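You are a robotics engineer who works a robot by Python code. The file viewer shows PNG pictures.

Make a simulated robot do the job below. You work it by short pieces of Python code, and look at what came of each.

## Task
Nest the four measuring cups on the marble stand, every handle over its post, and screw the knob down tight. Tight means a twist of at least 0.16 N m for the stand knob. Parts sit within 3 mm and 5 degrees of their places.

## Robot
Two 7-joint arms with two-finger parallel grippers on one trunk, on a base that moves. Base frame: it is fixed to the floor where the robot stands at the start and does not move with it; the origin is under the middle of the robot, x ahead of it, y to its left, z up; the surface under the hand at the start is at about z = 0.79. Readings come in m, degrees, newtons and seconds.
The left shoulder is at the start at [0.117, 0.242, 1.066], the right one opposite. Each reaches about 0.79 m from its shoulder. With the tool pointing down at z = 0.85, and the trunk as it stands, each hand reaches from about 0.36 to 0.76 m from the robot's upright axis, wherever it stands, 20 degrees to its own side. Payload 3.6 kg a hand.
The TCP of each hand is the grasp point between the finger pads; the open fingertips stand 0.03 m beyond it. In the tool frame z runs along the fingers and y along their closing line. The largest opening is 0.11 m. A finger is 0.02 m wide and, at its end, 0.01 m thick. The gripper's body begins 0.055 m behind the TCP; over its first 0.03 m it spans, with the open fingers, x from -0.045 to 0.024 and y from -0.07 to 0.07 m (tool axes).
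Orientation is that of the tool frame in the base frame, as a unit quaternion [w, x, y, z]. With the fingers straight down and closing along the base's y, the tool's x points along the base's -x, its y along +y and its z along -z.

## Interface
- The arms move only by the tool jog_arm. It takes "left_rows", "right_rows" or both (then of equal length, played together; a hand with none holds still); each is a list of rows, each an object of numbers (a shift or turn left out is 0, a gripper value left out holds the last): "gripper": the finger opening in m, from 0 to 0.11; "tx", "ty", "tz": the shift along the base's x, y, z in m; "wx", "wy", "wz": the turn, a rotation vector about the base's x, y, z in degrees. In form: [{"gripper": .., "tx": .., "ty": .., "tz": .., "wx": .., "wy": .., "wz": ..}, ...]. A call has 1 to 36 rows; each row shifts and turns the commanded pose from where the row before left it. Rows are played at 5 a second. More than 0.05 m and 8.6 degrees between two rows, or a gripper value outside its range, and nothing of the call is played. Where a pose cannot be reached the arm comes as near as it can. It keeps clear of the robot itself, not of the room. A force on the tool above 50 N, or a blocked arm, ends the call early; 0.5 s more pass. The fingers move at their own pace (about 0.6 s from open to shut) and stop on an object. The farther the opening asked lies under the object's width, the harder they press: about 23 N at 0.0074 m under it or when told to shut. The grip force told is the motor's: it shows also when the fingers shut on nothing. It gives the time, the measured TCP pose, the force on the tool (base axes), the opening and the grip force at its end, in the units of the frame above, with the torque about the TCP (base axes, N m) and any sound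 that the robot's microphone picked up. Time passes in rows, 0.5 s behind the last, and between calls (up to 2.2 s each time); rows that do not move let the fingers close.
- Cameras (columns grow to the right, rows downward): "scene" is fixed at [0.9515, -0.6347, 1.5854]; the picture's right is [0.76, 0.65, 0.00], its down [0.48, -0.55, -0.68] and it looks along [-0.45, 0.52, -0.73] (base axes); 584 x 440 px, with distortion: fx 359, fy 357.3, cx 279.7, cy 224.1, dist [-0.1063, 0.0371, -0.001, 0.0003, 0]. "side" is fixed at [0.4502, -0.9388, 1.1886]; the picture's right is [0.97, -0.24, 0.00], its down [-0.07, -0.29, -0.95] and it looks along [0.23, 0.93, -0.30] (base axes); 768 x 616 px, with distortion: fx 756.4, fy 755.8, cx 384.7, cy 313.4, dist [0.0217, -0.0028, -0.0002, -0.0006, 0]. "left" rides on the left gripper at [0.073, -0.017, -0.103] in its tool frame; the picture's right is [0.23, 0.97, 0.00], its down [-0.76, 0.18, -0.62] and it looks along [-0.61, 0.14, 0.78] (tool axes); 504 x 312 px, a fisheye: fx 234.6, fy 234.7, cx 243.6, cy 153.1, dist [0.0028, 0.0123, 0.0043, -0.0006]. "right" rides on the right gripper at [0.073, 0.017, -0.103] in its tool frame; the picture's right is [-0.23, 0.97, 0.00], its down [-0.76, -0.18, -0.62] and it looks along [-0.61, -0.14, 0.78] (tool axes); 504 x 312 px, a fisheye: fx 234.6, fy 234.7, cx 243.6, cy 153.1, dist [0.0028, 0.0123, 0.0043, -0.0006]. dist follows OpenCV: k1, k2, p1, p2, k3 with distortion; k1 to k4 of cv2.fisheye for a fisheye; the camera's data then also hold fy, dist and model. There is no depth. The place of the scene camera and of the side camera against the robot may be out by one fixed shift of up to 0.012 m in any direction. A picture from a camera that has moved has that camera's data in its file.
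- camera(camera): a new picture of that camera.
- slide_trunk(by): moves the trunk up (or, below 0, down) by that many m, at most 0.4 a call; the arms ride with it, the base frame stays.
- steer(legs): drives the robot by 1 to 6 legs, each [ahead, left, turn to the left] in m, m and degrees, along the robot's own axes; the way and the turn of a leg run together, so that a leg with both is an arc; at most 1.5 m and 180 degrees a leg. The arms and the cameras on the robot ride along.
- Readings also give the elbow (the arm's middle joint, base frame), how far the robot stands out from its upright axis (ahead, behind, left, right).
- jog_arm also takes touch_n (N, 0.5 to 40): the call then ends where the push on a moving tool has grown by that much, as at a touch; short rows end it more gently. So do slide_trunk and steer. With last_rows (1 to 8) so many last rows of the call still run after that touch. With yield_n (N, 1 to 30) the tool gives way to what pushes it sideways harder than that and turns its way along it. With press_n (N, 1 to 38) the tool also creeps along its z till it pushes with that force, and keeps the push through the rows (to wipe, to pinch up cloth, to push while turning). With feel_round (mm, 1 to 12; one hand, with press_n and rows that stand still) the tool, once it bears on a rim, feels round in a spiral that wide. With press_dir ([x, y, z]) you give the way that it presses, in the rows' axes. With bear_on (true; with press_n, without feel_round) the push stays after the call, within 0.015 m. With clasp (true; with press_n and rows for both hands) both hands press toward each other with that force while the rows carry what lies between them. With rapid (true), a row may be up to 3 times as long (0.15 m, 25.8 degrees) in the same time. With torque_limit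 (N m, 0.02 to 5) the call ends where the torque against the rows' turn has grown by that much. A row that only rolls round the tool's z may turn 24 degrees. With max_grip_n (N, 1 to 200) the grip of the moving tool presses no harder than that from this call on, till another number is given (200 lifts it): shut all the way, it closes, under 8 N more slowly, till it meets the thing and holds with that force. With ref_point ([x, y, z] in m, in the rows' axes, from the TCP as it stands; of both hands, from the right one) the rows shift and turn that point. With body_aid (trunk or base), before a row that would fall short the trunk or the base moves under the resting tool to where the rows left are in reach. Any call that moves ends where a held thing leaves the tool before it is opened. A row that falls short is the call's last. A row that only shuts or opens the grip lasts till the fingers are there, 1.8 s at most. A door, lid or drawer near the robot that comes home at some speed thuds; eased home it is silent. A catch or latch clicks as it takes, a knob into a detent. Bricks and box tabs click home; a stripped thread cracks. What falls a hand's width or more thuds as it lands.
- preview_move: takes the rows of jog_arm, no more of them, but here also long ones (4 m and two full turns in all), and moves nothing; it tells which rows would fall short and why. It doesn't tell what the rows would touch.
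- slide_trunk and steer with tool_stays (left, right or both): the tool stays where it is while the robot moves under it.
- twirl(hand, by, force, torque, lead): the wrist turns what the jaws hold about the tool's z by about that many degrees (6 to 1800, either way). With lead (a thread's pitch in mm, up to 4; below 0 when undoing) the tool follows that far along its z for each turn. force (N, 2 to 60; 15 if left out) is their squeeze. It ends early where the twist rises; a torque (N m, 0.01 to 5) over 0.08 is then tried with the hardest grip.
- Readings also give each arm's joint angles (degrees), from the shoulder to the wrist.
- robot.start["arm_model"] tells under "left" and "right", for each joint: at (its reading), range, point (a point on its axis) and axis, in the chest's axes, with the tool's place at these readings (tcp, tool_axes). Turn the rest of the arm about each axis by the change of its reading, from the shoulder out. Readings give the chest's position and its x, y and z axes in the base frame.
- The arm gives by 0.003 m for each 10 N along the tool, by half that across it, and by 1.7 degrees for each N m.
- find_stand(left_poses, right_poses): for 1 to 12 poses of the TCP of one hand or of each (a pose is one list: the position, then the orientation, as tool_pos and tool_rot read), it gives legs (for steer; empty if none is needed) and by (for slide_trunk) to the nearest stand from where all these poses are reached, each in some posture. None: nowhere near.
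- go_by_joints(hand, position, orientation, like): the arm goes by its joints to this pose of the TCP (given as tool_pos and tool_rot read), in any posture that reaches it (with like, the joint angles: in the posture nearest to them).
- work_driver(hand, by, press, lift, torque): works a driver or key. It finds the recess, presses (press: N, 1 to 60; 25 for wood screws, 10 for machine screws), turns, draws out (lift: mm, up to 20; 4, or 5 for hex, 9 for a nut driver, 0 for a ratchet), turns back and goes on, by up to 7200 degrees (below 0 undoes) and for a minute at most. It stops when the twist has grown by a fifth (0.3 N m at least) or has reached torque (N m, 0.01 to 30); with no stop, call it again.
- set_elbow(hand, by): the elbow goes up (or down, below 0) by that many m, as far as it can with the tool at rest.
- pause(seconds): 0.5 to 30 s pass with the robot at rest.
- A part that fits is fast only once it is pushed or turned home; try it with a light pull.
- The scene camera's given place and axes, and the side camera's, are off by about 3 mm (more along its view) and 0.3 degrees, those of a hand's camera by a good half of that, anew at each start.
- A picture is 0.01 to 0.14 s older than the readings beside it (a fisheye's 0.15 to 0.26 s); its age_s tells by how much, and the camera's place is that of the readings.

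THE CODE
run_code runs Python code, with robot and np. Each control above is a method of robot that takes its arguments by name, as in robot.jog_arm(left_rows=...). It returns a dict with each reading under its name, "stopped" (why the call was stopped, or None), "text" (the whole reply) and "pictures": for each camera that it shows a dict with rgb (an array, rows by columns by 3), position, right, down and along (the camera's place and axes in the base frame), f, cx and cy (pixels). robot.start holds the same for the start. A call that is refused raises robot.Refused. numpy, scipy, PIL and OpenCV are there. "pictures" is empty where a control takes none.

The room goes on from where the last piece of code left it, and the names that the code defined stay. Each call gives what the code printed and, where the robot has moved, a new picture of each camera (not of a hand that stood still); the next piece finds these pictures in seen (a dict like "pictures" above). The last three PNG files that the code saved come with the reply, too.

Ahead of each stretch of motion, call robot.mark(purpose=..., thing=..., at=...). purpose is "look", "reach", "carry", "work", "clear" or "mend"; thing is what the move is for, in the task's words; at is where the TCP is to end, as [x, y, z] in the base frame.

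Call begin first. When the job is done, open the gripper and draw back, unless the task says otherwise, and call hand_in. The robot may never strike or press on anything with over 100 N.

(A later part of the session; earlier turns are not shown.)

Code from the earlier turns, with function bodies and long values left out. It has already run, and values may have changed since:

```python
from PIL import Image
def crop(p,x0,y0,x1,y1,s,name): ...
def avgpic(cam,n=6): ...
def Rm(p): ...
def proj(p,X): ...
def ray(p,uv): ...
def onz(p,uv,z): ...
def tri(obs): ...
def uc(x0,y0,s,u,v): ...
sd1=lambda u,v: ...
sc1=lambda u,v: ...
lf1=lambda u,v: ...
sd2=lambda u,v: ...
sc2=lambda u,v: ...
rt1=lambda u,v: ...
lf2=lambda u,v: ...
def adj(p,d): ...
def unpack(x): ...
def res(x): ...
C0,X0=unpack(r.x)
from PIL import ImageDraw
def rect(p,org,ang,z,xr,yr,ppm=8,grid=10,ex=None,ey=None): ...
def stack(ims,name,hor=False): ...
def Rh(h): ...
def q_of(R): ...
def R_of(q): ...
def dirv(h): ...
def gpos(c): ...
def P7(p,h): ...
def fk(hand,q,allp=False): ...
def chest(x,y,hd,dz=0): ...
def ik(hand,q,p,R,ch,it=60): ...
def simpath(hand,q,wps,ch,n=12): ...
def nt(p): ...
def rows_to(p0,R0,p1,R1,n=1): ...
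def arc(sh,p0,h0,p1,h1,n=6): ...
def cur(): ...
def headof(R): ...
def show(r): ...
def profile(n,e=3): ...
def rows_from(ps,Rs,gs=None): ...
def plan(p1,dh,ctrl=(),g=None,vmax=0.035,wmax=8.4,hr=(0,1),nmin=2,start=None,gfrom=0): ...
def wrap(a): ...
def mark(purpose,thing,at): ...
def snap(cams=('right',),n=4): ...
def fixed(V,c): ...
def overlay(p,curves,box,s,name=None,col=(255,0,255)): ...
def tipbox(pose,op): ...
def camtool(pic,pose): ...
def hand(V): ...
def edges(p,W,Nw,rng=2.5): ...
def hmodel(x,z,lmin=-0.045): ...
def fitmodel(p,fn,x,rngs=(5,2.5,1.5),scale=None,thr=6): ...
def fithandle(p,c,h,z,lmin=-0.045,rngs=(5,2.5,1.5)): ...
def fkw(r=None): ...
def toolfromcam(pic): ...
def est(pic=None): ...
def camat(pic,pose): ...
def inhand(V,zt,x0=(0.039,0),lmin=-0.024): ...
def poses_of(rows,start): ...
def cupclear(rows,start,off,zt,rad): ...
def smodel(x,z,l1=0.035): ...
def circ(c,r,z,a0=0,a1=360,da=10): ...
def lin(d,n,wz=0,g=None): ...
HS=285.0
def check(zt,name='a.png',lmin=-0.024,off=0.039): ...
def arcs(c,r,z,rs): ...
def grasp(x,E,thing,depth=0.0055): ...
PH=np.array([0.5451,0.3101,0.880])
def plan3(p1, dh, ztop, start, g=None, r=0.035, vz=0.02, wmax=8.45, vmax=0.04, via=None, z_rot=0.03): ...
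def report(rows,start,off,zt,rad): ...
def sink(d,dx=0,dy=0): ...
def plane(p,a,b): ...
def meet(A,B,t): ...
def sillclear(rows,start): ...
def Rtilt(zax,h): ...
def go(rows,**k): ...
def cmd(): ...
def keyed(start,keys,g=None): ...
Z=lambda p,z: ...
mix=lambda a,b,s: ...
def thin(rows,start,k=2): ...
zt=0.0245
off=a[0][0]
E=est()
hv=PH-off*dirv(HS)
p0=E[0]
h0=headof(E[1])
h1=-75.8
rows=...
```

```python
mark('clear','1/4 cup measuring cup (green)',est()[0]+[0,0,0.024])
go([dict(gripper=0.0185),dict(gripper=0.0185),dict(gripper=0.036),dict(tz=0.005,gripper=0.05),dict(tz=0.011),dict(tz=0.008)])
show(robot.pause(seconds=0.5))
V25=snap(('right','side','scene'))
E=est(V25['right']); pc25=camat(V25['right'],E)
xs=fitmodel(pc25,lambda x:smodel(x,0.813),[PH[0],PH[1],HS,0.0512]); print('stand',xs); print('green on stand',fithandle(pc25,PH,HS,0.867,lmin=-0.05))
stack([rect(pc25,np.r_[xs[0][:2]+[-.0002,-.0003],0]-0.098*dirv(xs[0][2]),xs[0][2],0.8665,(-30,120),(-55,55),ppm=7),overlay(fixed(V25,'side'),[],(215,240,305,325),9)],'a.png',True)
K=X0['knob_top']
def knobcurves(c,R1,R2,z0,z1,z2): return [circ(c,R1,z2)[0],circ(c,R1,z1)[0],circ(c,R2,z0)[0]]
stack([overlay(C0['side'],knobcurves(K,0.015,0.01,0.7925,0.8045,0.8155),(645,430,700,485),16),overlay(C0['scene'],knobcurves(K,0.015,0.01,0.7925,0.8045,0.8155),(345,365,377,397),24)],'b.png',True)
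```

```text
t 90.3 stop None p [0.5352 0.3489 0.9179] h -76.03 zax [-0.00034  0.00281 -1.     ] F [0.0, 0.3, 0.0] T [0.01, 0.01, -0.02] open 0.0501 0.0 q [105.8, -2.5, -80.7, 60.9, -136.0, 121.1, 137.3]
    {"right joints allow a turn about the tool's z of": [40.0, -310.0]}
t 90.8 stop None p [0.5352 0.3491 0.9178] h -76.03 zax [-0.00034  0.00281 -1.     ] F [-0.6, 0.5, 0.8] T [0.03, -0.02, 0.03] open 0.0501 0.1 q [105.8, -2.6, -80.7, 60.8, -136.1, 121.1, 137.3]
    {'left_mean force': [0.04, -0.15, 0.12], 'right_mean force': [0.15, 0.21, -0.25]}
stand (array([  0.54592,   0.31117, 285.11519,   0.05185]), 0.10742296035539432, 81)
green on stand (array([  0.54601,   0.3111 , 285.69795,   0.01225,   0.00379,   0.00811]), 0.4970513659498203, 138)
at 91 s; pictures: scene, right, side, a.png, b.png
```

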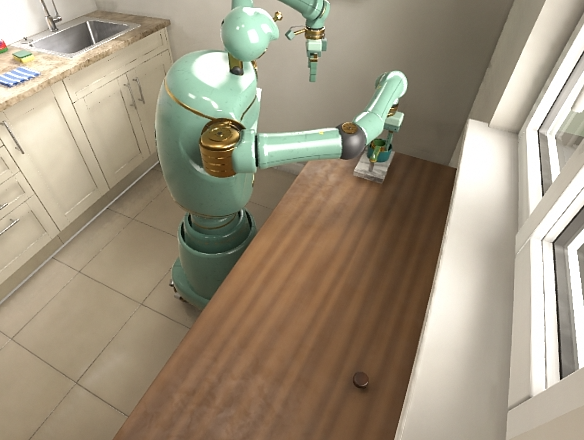

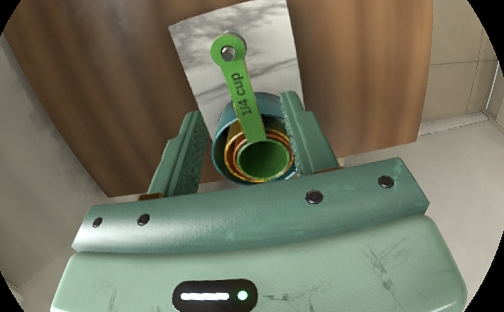

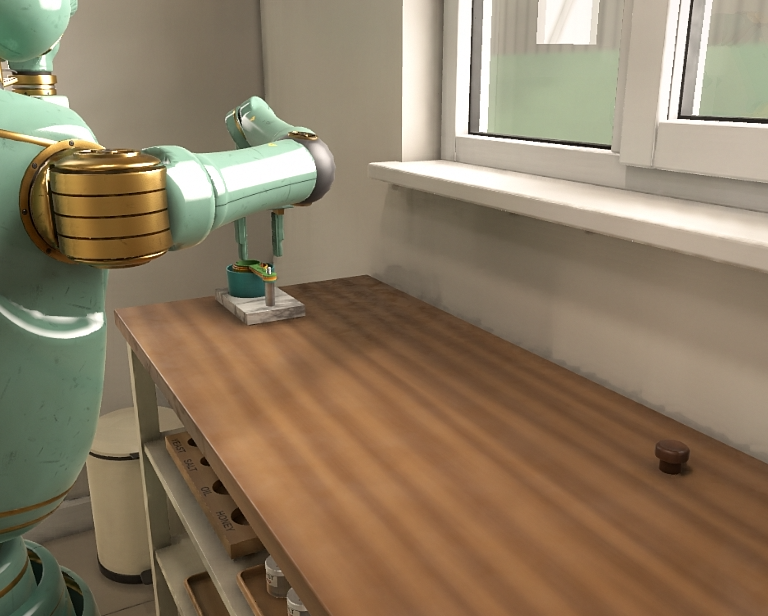

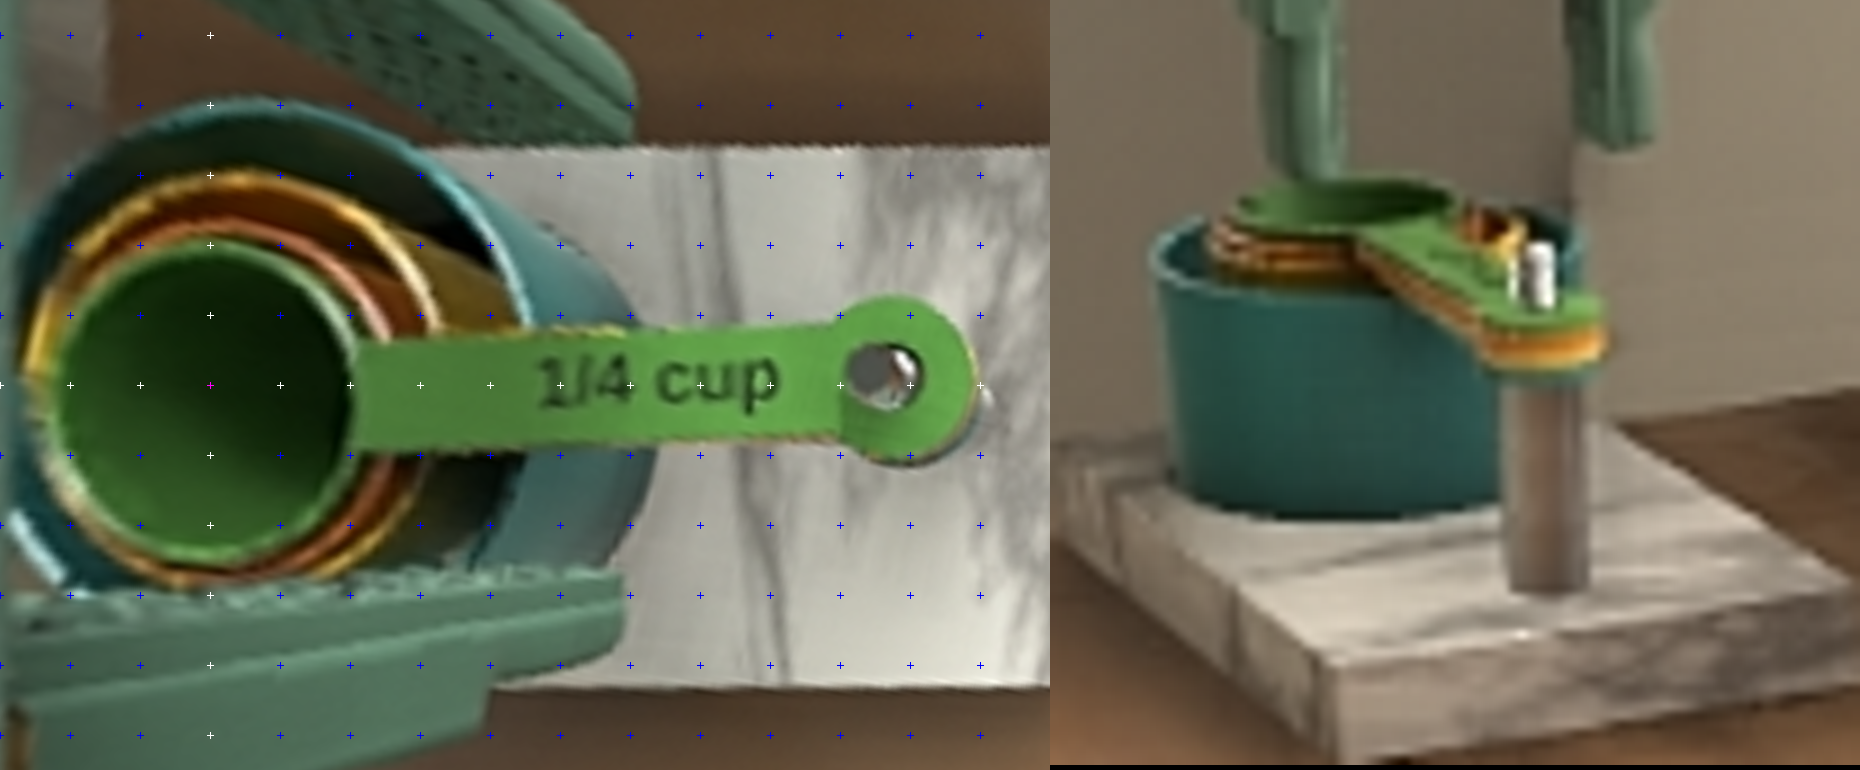

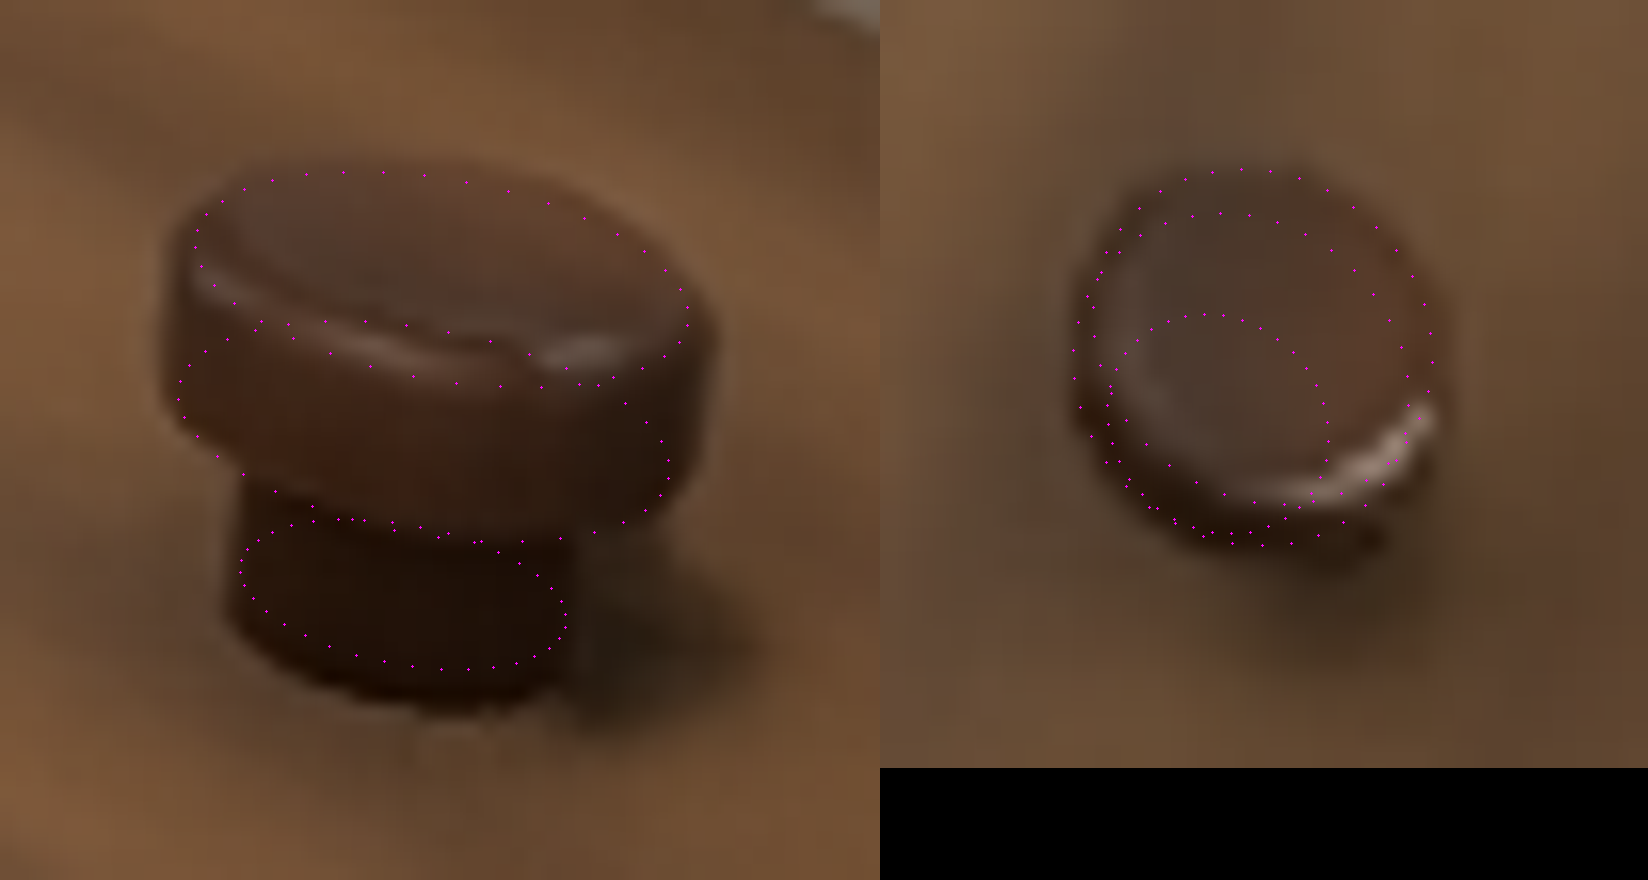

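```python
org=np.r_[xs[0][:2]+[-.0001,-.0003],0]-0.098*dirv(xs[0][2]); hs=xs[0][2]
ims=[]
for z,R_ in [(0.858,0.0422),(0.861,0.0302),(0.864,0.0256),(0.867,0.0222)]:
    I=rect(pc25,org,hs,z,(-48,48),(-48,48),ppm=8); D=ImageDraw.Draw(I)
    for a_ in np.radians(np.arange(0,360,10)):
        u=(48+R_*1e3*np.cos(a_))*8; v=(48-R_*1e3*np.sin(a_))*8; D.ellipse([u-1.5,v-1.5,u+1.5,v+1.5],fill=(255,0,255))
    ims.append(I)
O=Image.new('RGB',(1536,1536))
for i,I in enumerate(ims): O.paste(I,((i%2)*768,(i//2)*768))
O.save('a.png')
rect(pc25,org,hs,0.867,(70,120),(-20,20),ppm=20,grid=2).save('b.png')
```

```text
at 91 s; pictures: a.png, b.png
```

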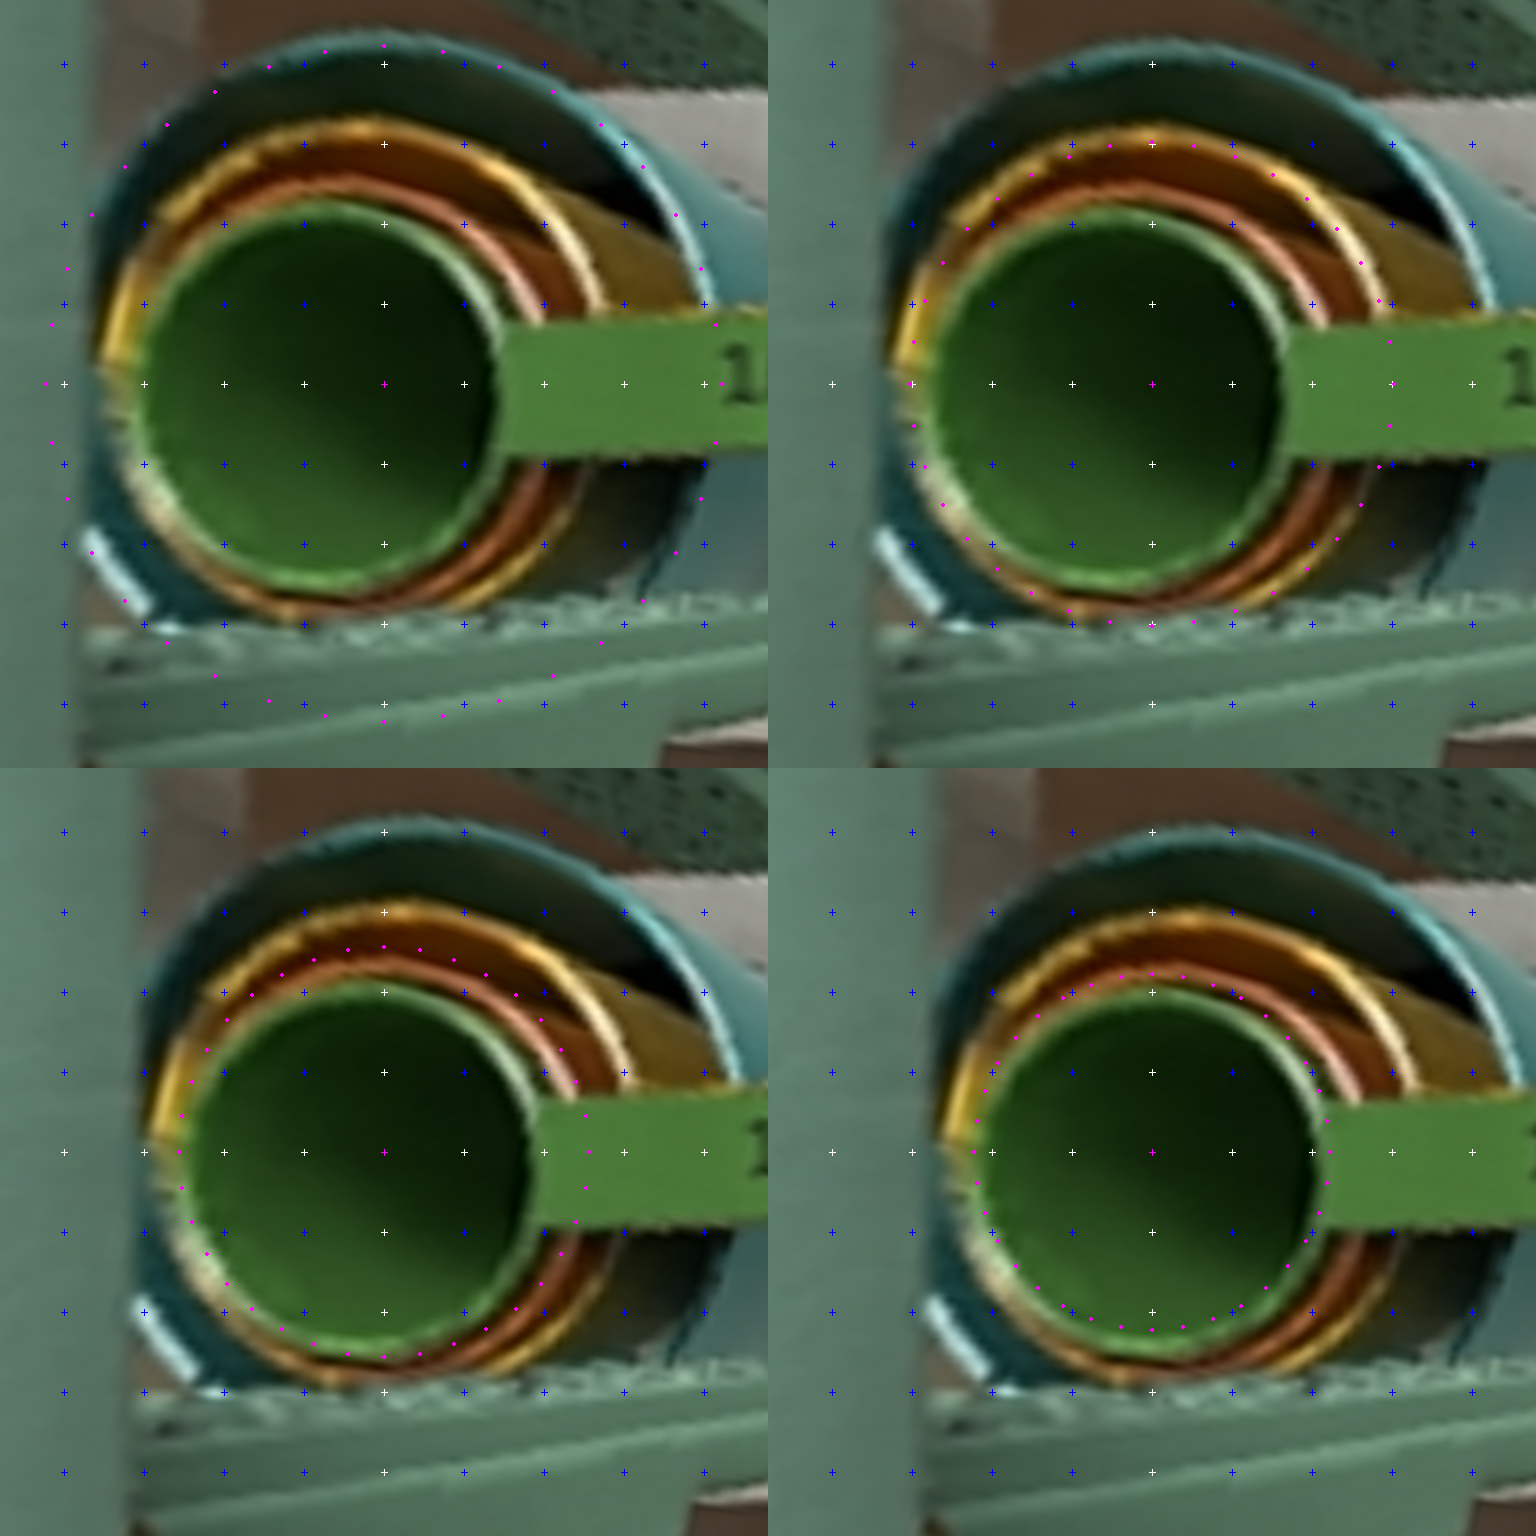

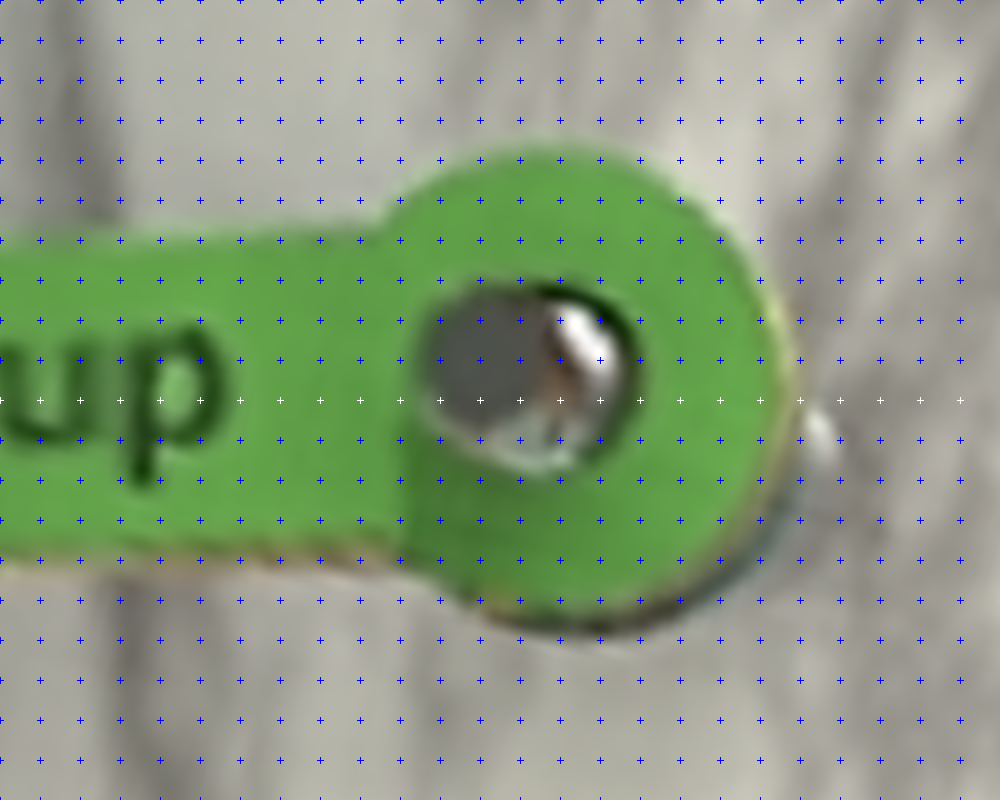

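```python
tq=org+0.0435*dirv(hs)+0.0004*dirv(hs+90); tq[2]=0.8915
mark('mend','nested measuring cups, squaring their handles',tq)
go(plan(tq,wrap(hs-headof(E[1])),ctrl=[Z(tq,0.912)],g=0.028,start=E,vmax=0.008),touch_n=4)
def standframe():
    V=snap(('right','side')); E=est(V['right']); pc=camat(V['right'],E)
    xs=fitmodel(pc,lambda x:smodel2(pc,x),[PH[0],PH[1],HS,0.0516]); o=np.r_[xs[0][:2]+[-.0001,-.0003],0]-0.098*dirv(xs[0][2]); h=xs[0][2]
    tip=E[0]+E[1].apply([0,0,0.028]); print('stand',xs,'tips in stand frame mm',(tip-o)@dirv(h)*1e3,(tip-o)@dirv(h+90)*1e3,'z',E[0][2]-0.03,'yaw',wrap(headof(E[1])-h))
    return V,E,pc,o,h
def smodel2(pc,x):
    W,N=smodel(x,0.813); uv=proj(pc,smodel([PH[0],PH[1],HS,0.0516],0.813)[0]); ok=uv[:,1]>5
    return W[ok],N[ok]
V26,E,pc,org,hs=standframe()
stack([rect(pc,org,hs,0.867,(-30,120),(-55,55),ppm=7),overlay(fixed(V26,'side'),[],(215,240,305,325),9)],'a.png',True)
```

```text
t 92.9 stop None p [0.5318 0.3643 0.8919] h -75.14 zax [-0.0028  -0.00037 -1.     ] F [2.1, 0.6, -0.3] T [-0.03, 0.01, 0.0] open 0.0285 0.0 q [103.3, -6.5, -81.5, 54.7, -136.5, 117.7, 135.8]
    {"right joints allow a turn about the tool's z of": [40.0, -310.0]}
stand (array([  0.54547,   0.31164, 285.16522,   0.05156]), 0.10203519023036343, 49) tips in stand frame mm 43.3548615433017 0.41640503317800215 z 0.8615487374814306 yaw -0.27466974830463187
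at 93 s; pictures: scene, right, side, a.png
```

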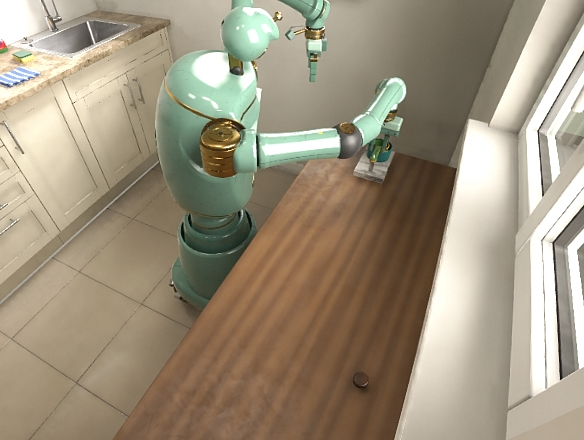

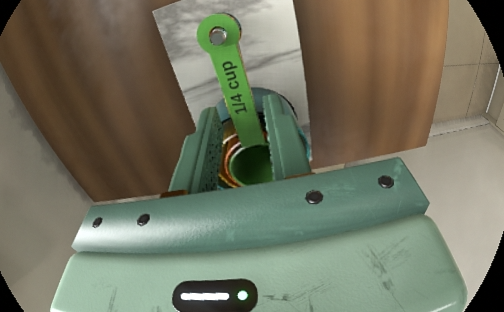

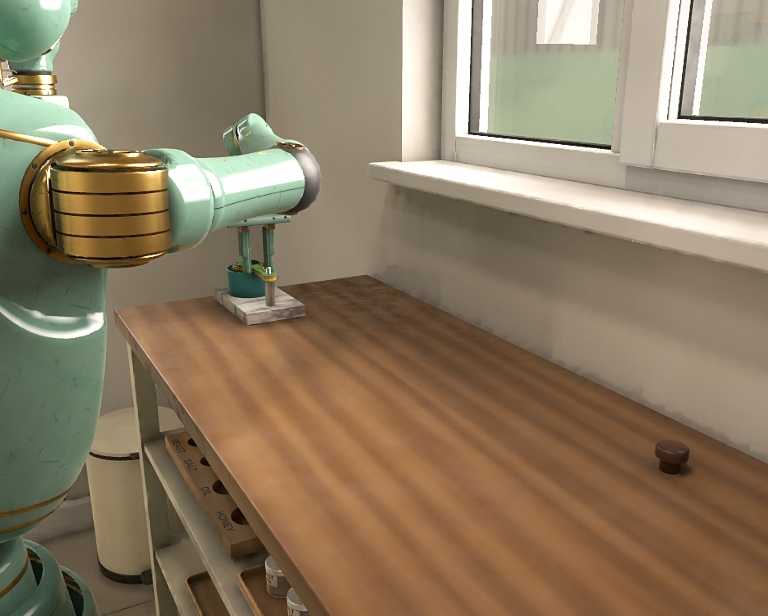

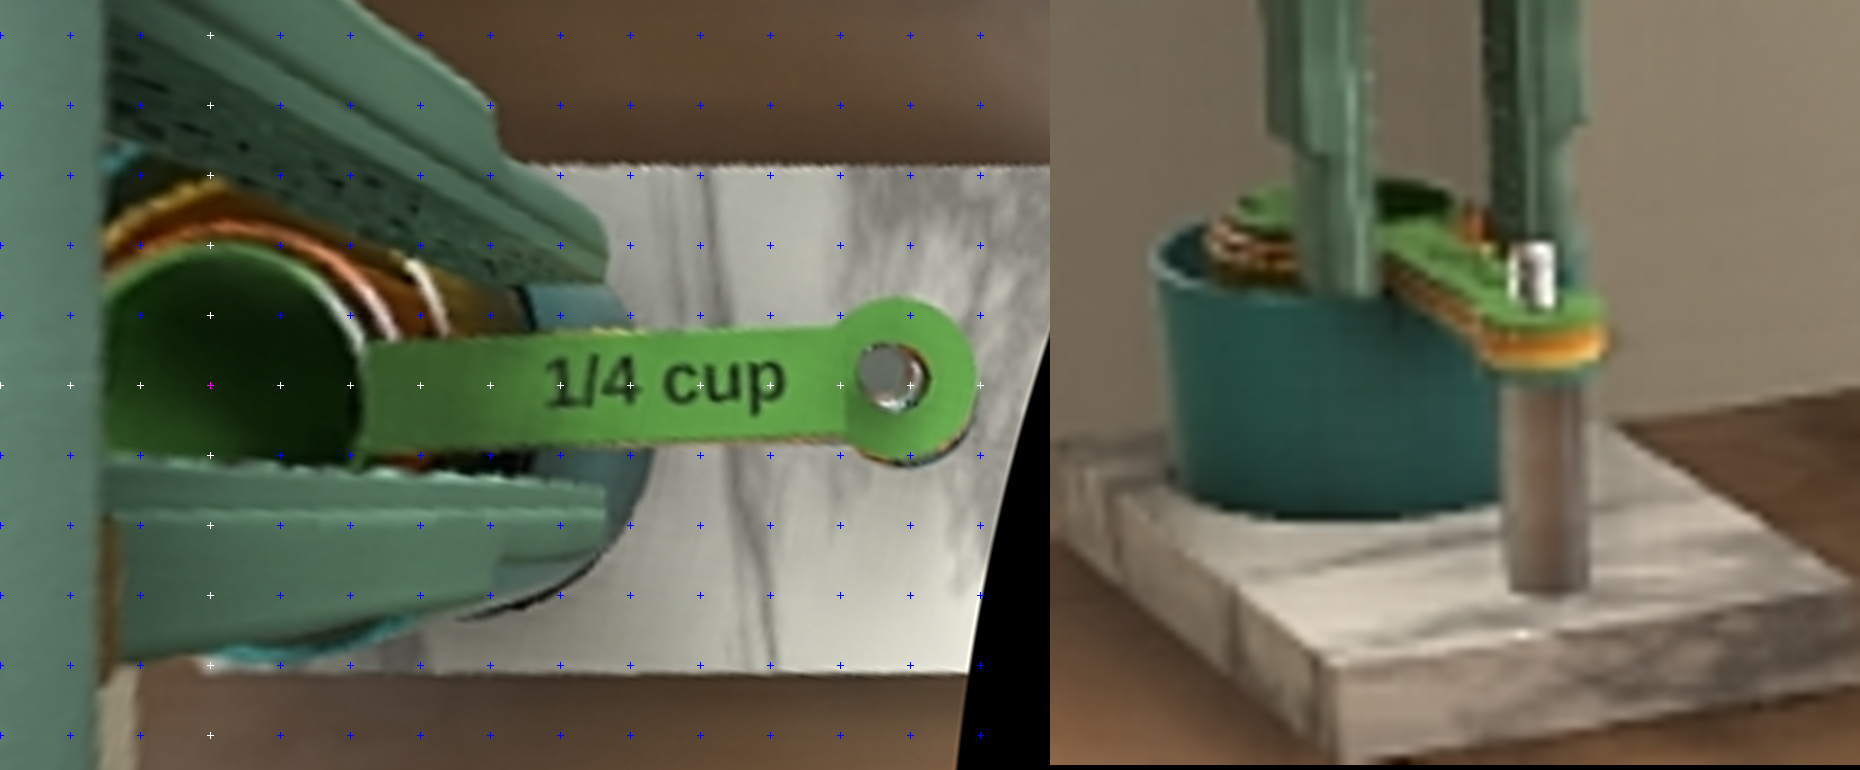

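```python
go([dict(gripper=0.0)],max_grip_n=7)
go([dict(gripper=0.0195),dict(gripper=0.05)])
show(robot.pause(seconds=0.5))
V27,E,pc,org,hs=standframe()
def rims(pc,org,hs,name):
    ims=[]
    for z,R_ in [(0.8585,0.0422),(0.8615,0.0302),(0.8645,0.0256),(0.8675,0.0222)]:
        I=rect(pc,org,hs,z,(-48,48),(-48,48),ppm=7); D=ImageDraw.Draw(I)
        for a_ in np.radians(np.arange(0,360,10)):
            u=(48+R_*1e3*np.cos(a_))*7; v=(48-R_*1e3*np.sin(a_))*7; D.ellipse([u-1.5,v-1.5,u+1.5,v+1.5],fill=(255,0,255))
        ims.append(I)
    O=Image.new('RGB',(1344,1344))
    for i,I in enumerate(ims): O.paste(I,((i%2)*672,(i//2)*672))
    O.save(name)
stack([rect(pc,org,hs,0.867,(-30,120),(-55,55),ppm=7),overlay(fixed(V27,'side'),[],(215,240,305,325),9)],'a.png',True)
rims(pc,org,hs,'b.png')
```

```text
t 94.5 stop None p [0.5319 0.3645 0.8921] h -75.05 zax [-0.00122 -0.00159 -1.     ] F [-0.7, -0.1, 1.7] T [0.0, 0.06, 0.04] open 0.0159 6.9 q [103.3, -6.6, -81.6, 54.5, -136.5, 117.7, 135.8]
    {'left_mean force': [-0.03, -0.17, 0.12], 'right_mean force': [-0.17, 0.02, 0.46], "right joints allow a turn about the tool's z of": [40.0, -310.0]}
t 95.2 stop None p [0.5304 0.3634 0.8923] h -75.05 zax [-0.00122 -0.00159 -1.     ] F [0.5, 0.2, 0.0] T [-0.01, 0.0, -0.01] open 0.0497 0.0 q [103.3, -6.4, -81.7, 54.7, -136.5, 117.7, 135.8]
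    {'left_mean force': [0.1, 0.15, 0.55], 'right_mean force': [-0.13, -0.18, 0.46], "right joints allow a turn about the tool's z of": [40.0, -310.0]}
t 95.7 stop None p [0.5305 0.3634 0.8924] h -75.05 zax [-0.00122 -0.00159 -1.     ] F [0.1, 0.1, -0.2] T [0.02, 0.0, 0.0] open 0.0497 0.0 q [103.3, -6.4, -81.7, 54.7, -136.5, 117.7, 135.8]
    {'left_mean force': [0.0, -0.22, 0.24], 'right_mean force': [0.27, -0.27, 0.04]}
stand (array([  0.54555,   0.31147, 285.13828,   0.05187]), 0.09538874336008563, 49) tips in stand frame mm 43.72746007497834 0.31352275423571235 z 0.8615716785891817 yaw -0.23264109460387772
at 96 s; pictures: scene, right, side, a.png, b.png
```

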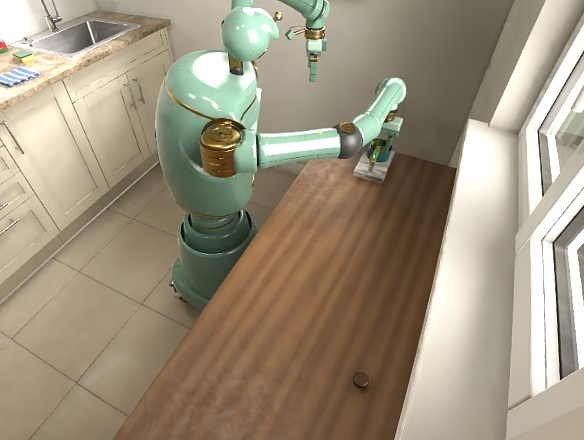

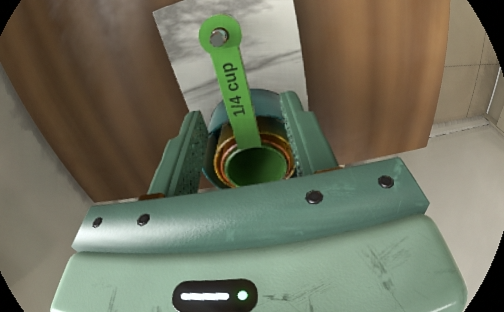

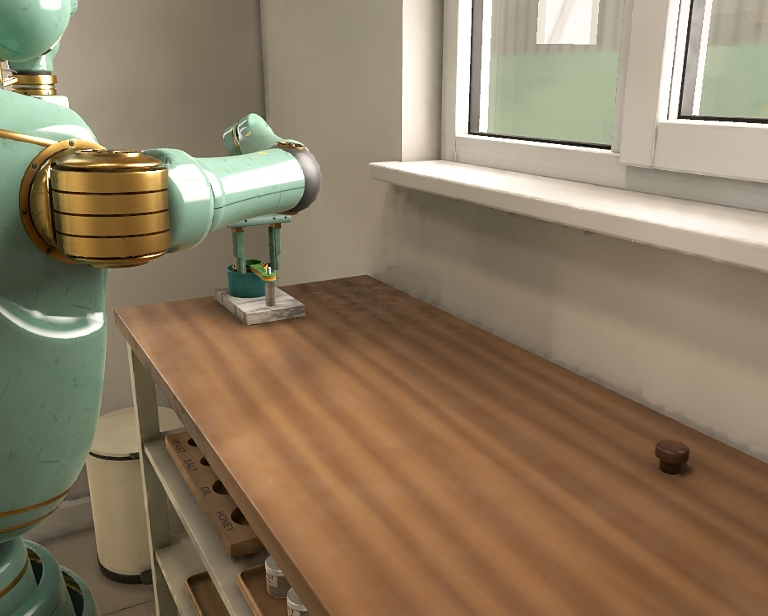

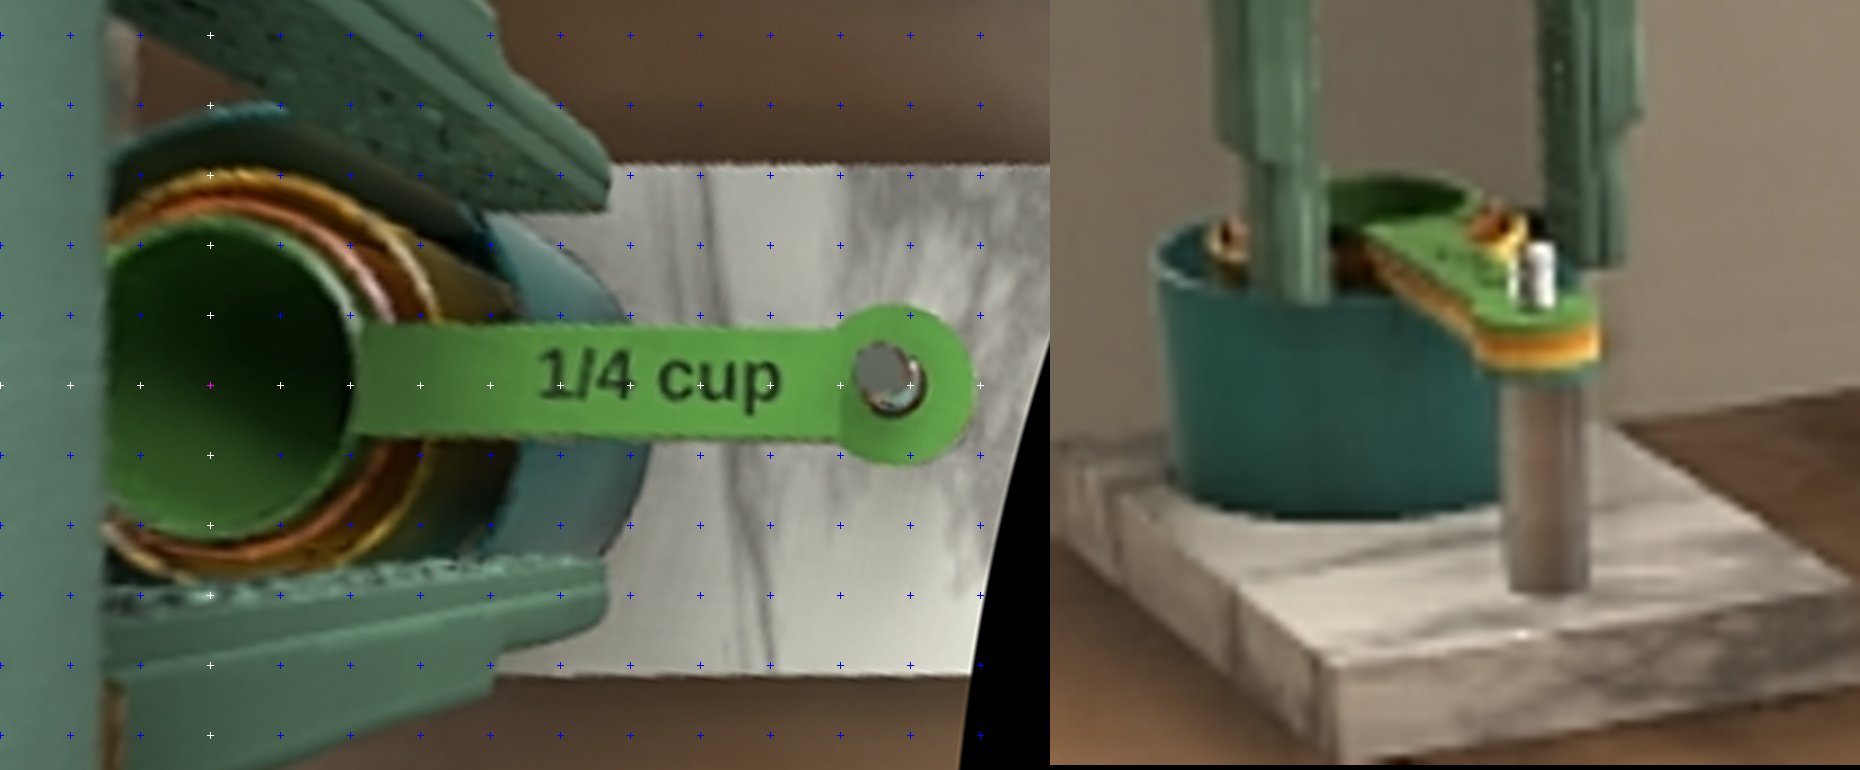

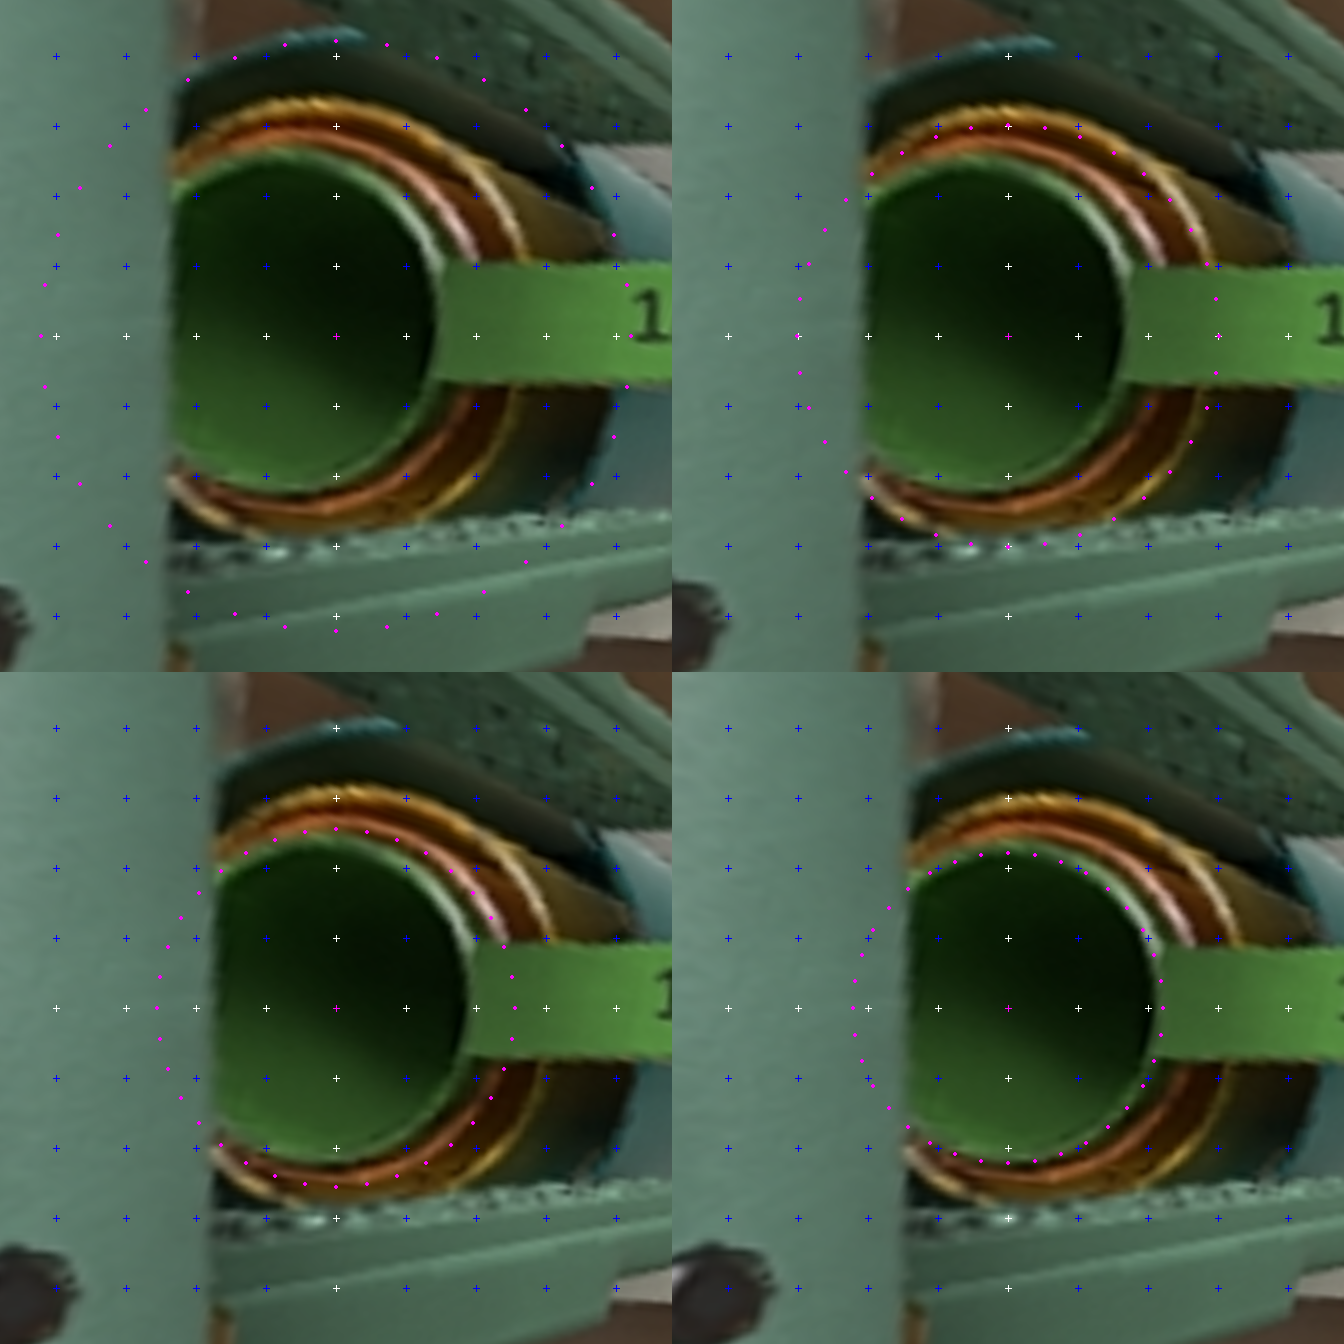

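```python
E=est(); p0=E[0]; h0=headof(E[1]); hk=-85.0
hov=np.array([0.8985,-0.3192,0.861])
rows=keyed(E,[(3,p0+[0.001,-0.001,0.03],h0),(6,np.array([0.575,0.29,0.938]),h0-1),(15,np.array([0.745,-0.03,0.925]),h0-5),(22,Z(hov+[-0.028,0.048,0],0.885),hk+1),(25,Z(hov+[-0.001,0.002,0],0.868),hk),(27,hov,hk)],g=0.052)
print(sillclear(rows,E).min()); pv=robot.preview_move(right_rows=rows+[dict(tz=-0.03)])['text']; print(pv)
if pv.startswith('every'):
    mark('reach','stand knob',Z(hov,0.831))
    go(rows); show(robot.pause(seconds=0.5))
    V28=snap(('right','side','scene')); E=est(V28['right']); pc=camat(V28['right'],E); print(E[0],E[1].as_matrix()[:,2])
    stack([overlay(pc,knobcurves(K,0.0167,0.011,0.791,0.805,0.815),(190,50,310,150),8),overlay(fixed(V28,'side'),[tipbox(E,0.052)],(610,370,750,490),7)],'a.png',True)
```

```text
rows 27 max step 0.0443 0.61
0.081
every row is in reach
t 101.5 stop None p [ 0.8972 -0.3196  0.8611] h -84.73 zax [-0.00122 -0.0043  -0.99999] F [0.0, 0.4, 0.7] T [0.03, -0.01, 0.01] open 0.0528 0.1 q [96.9, 81.4, -81.9, 54.8, -125.4, 107.8, 63.4]
    {"right joints allow a turn about the tool's z of": [110.0, -230.0]}
t 102.0 stop None p [ 0.8971 -0.3193  0.8612] h -84.73 zax [ 0.00026 -0.00565 -0.99998] F [0.7, 0.2, 0.1] T [0.02, -0.01, 0.0] open 0.0528 0.0 q [96.9, 81.4, -81.9, 54.9, -125.4, 107.8, 63.4]
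    {'left_mean force': [0.5, -0.28, 0.08], 'right_mean force': [-0.37, -0.35, 0.32]}
[ 0.89831 -0.31874  0.86122] [ 0.00049 -0.0041  -0.99999]
at 102 s; pictures: scene, right, side, a.png
```

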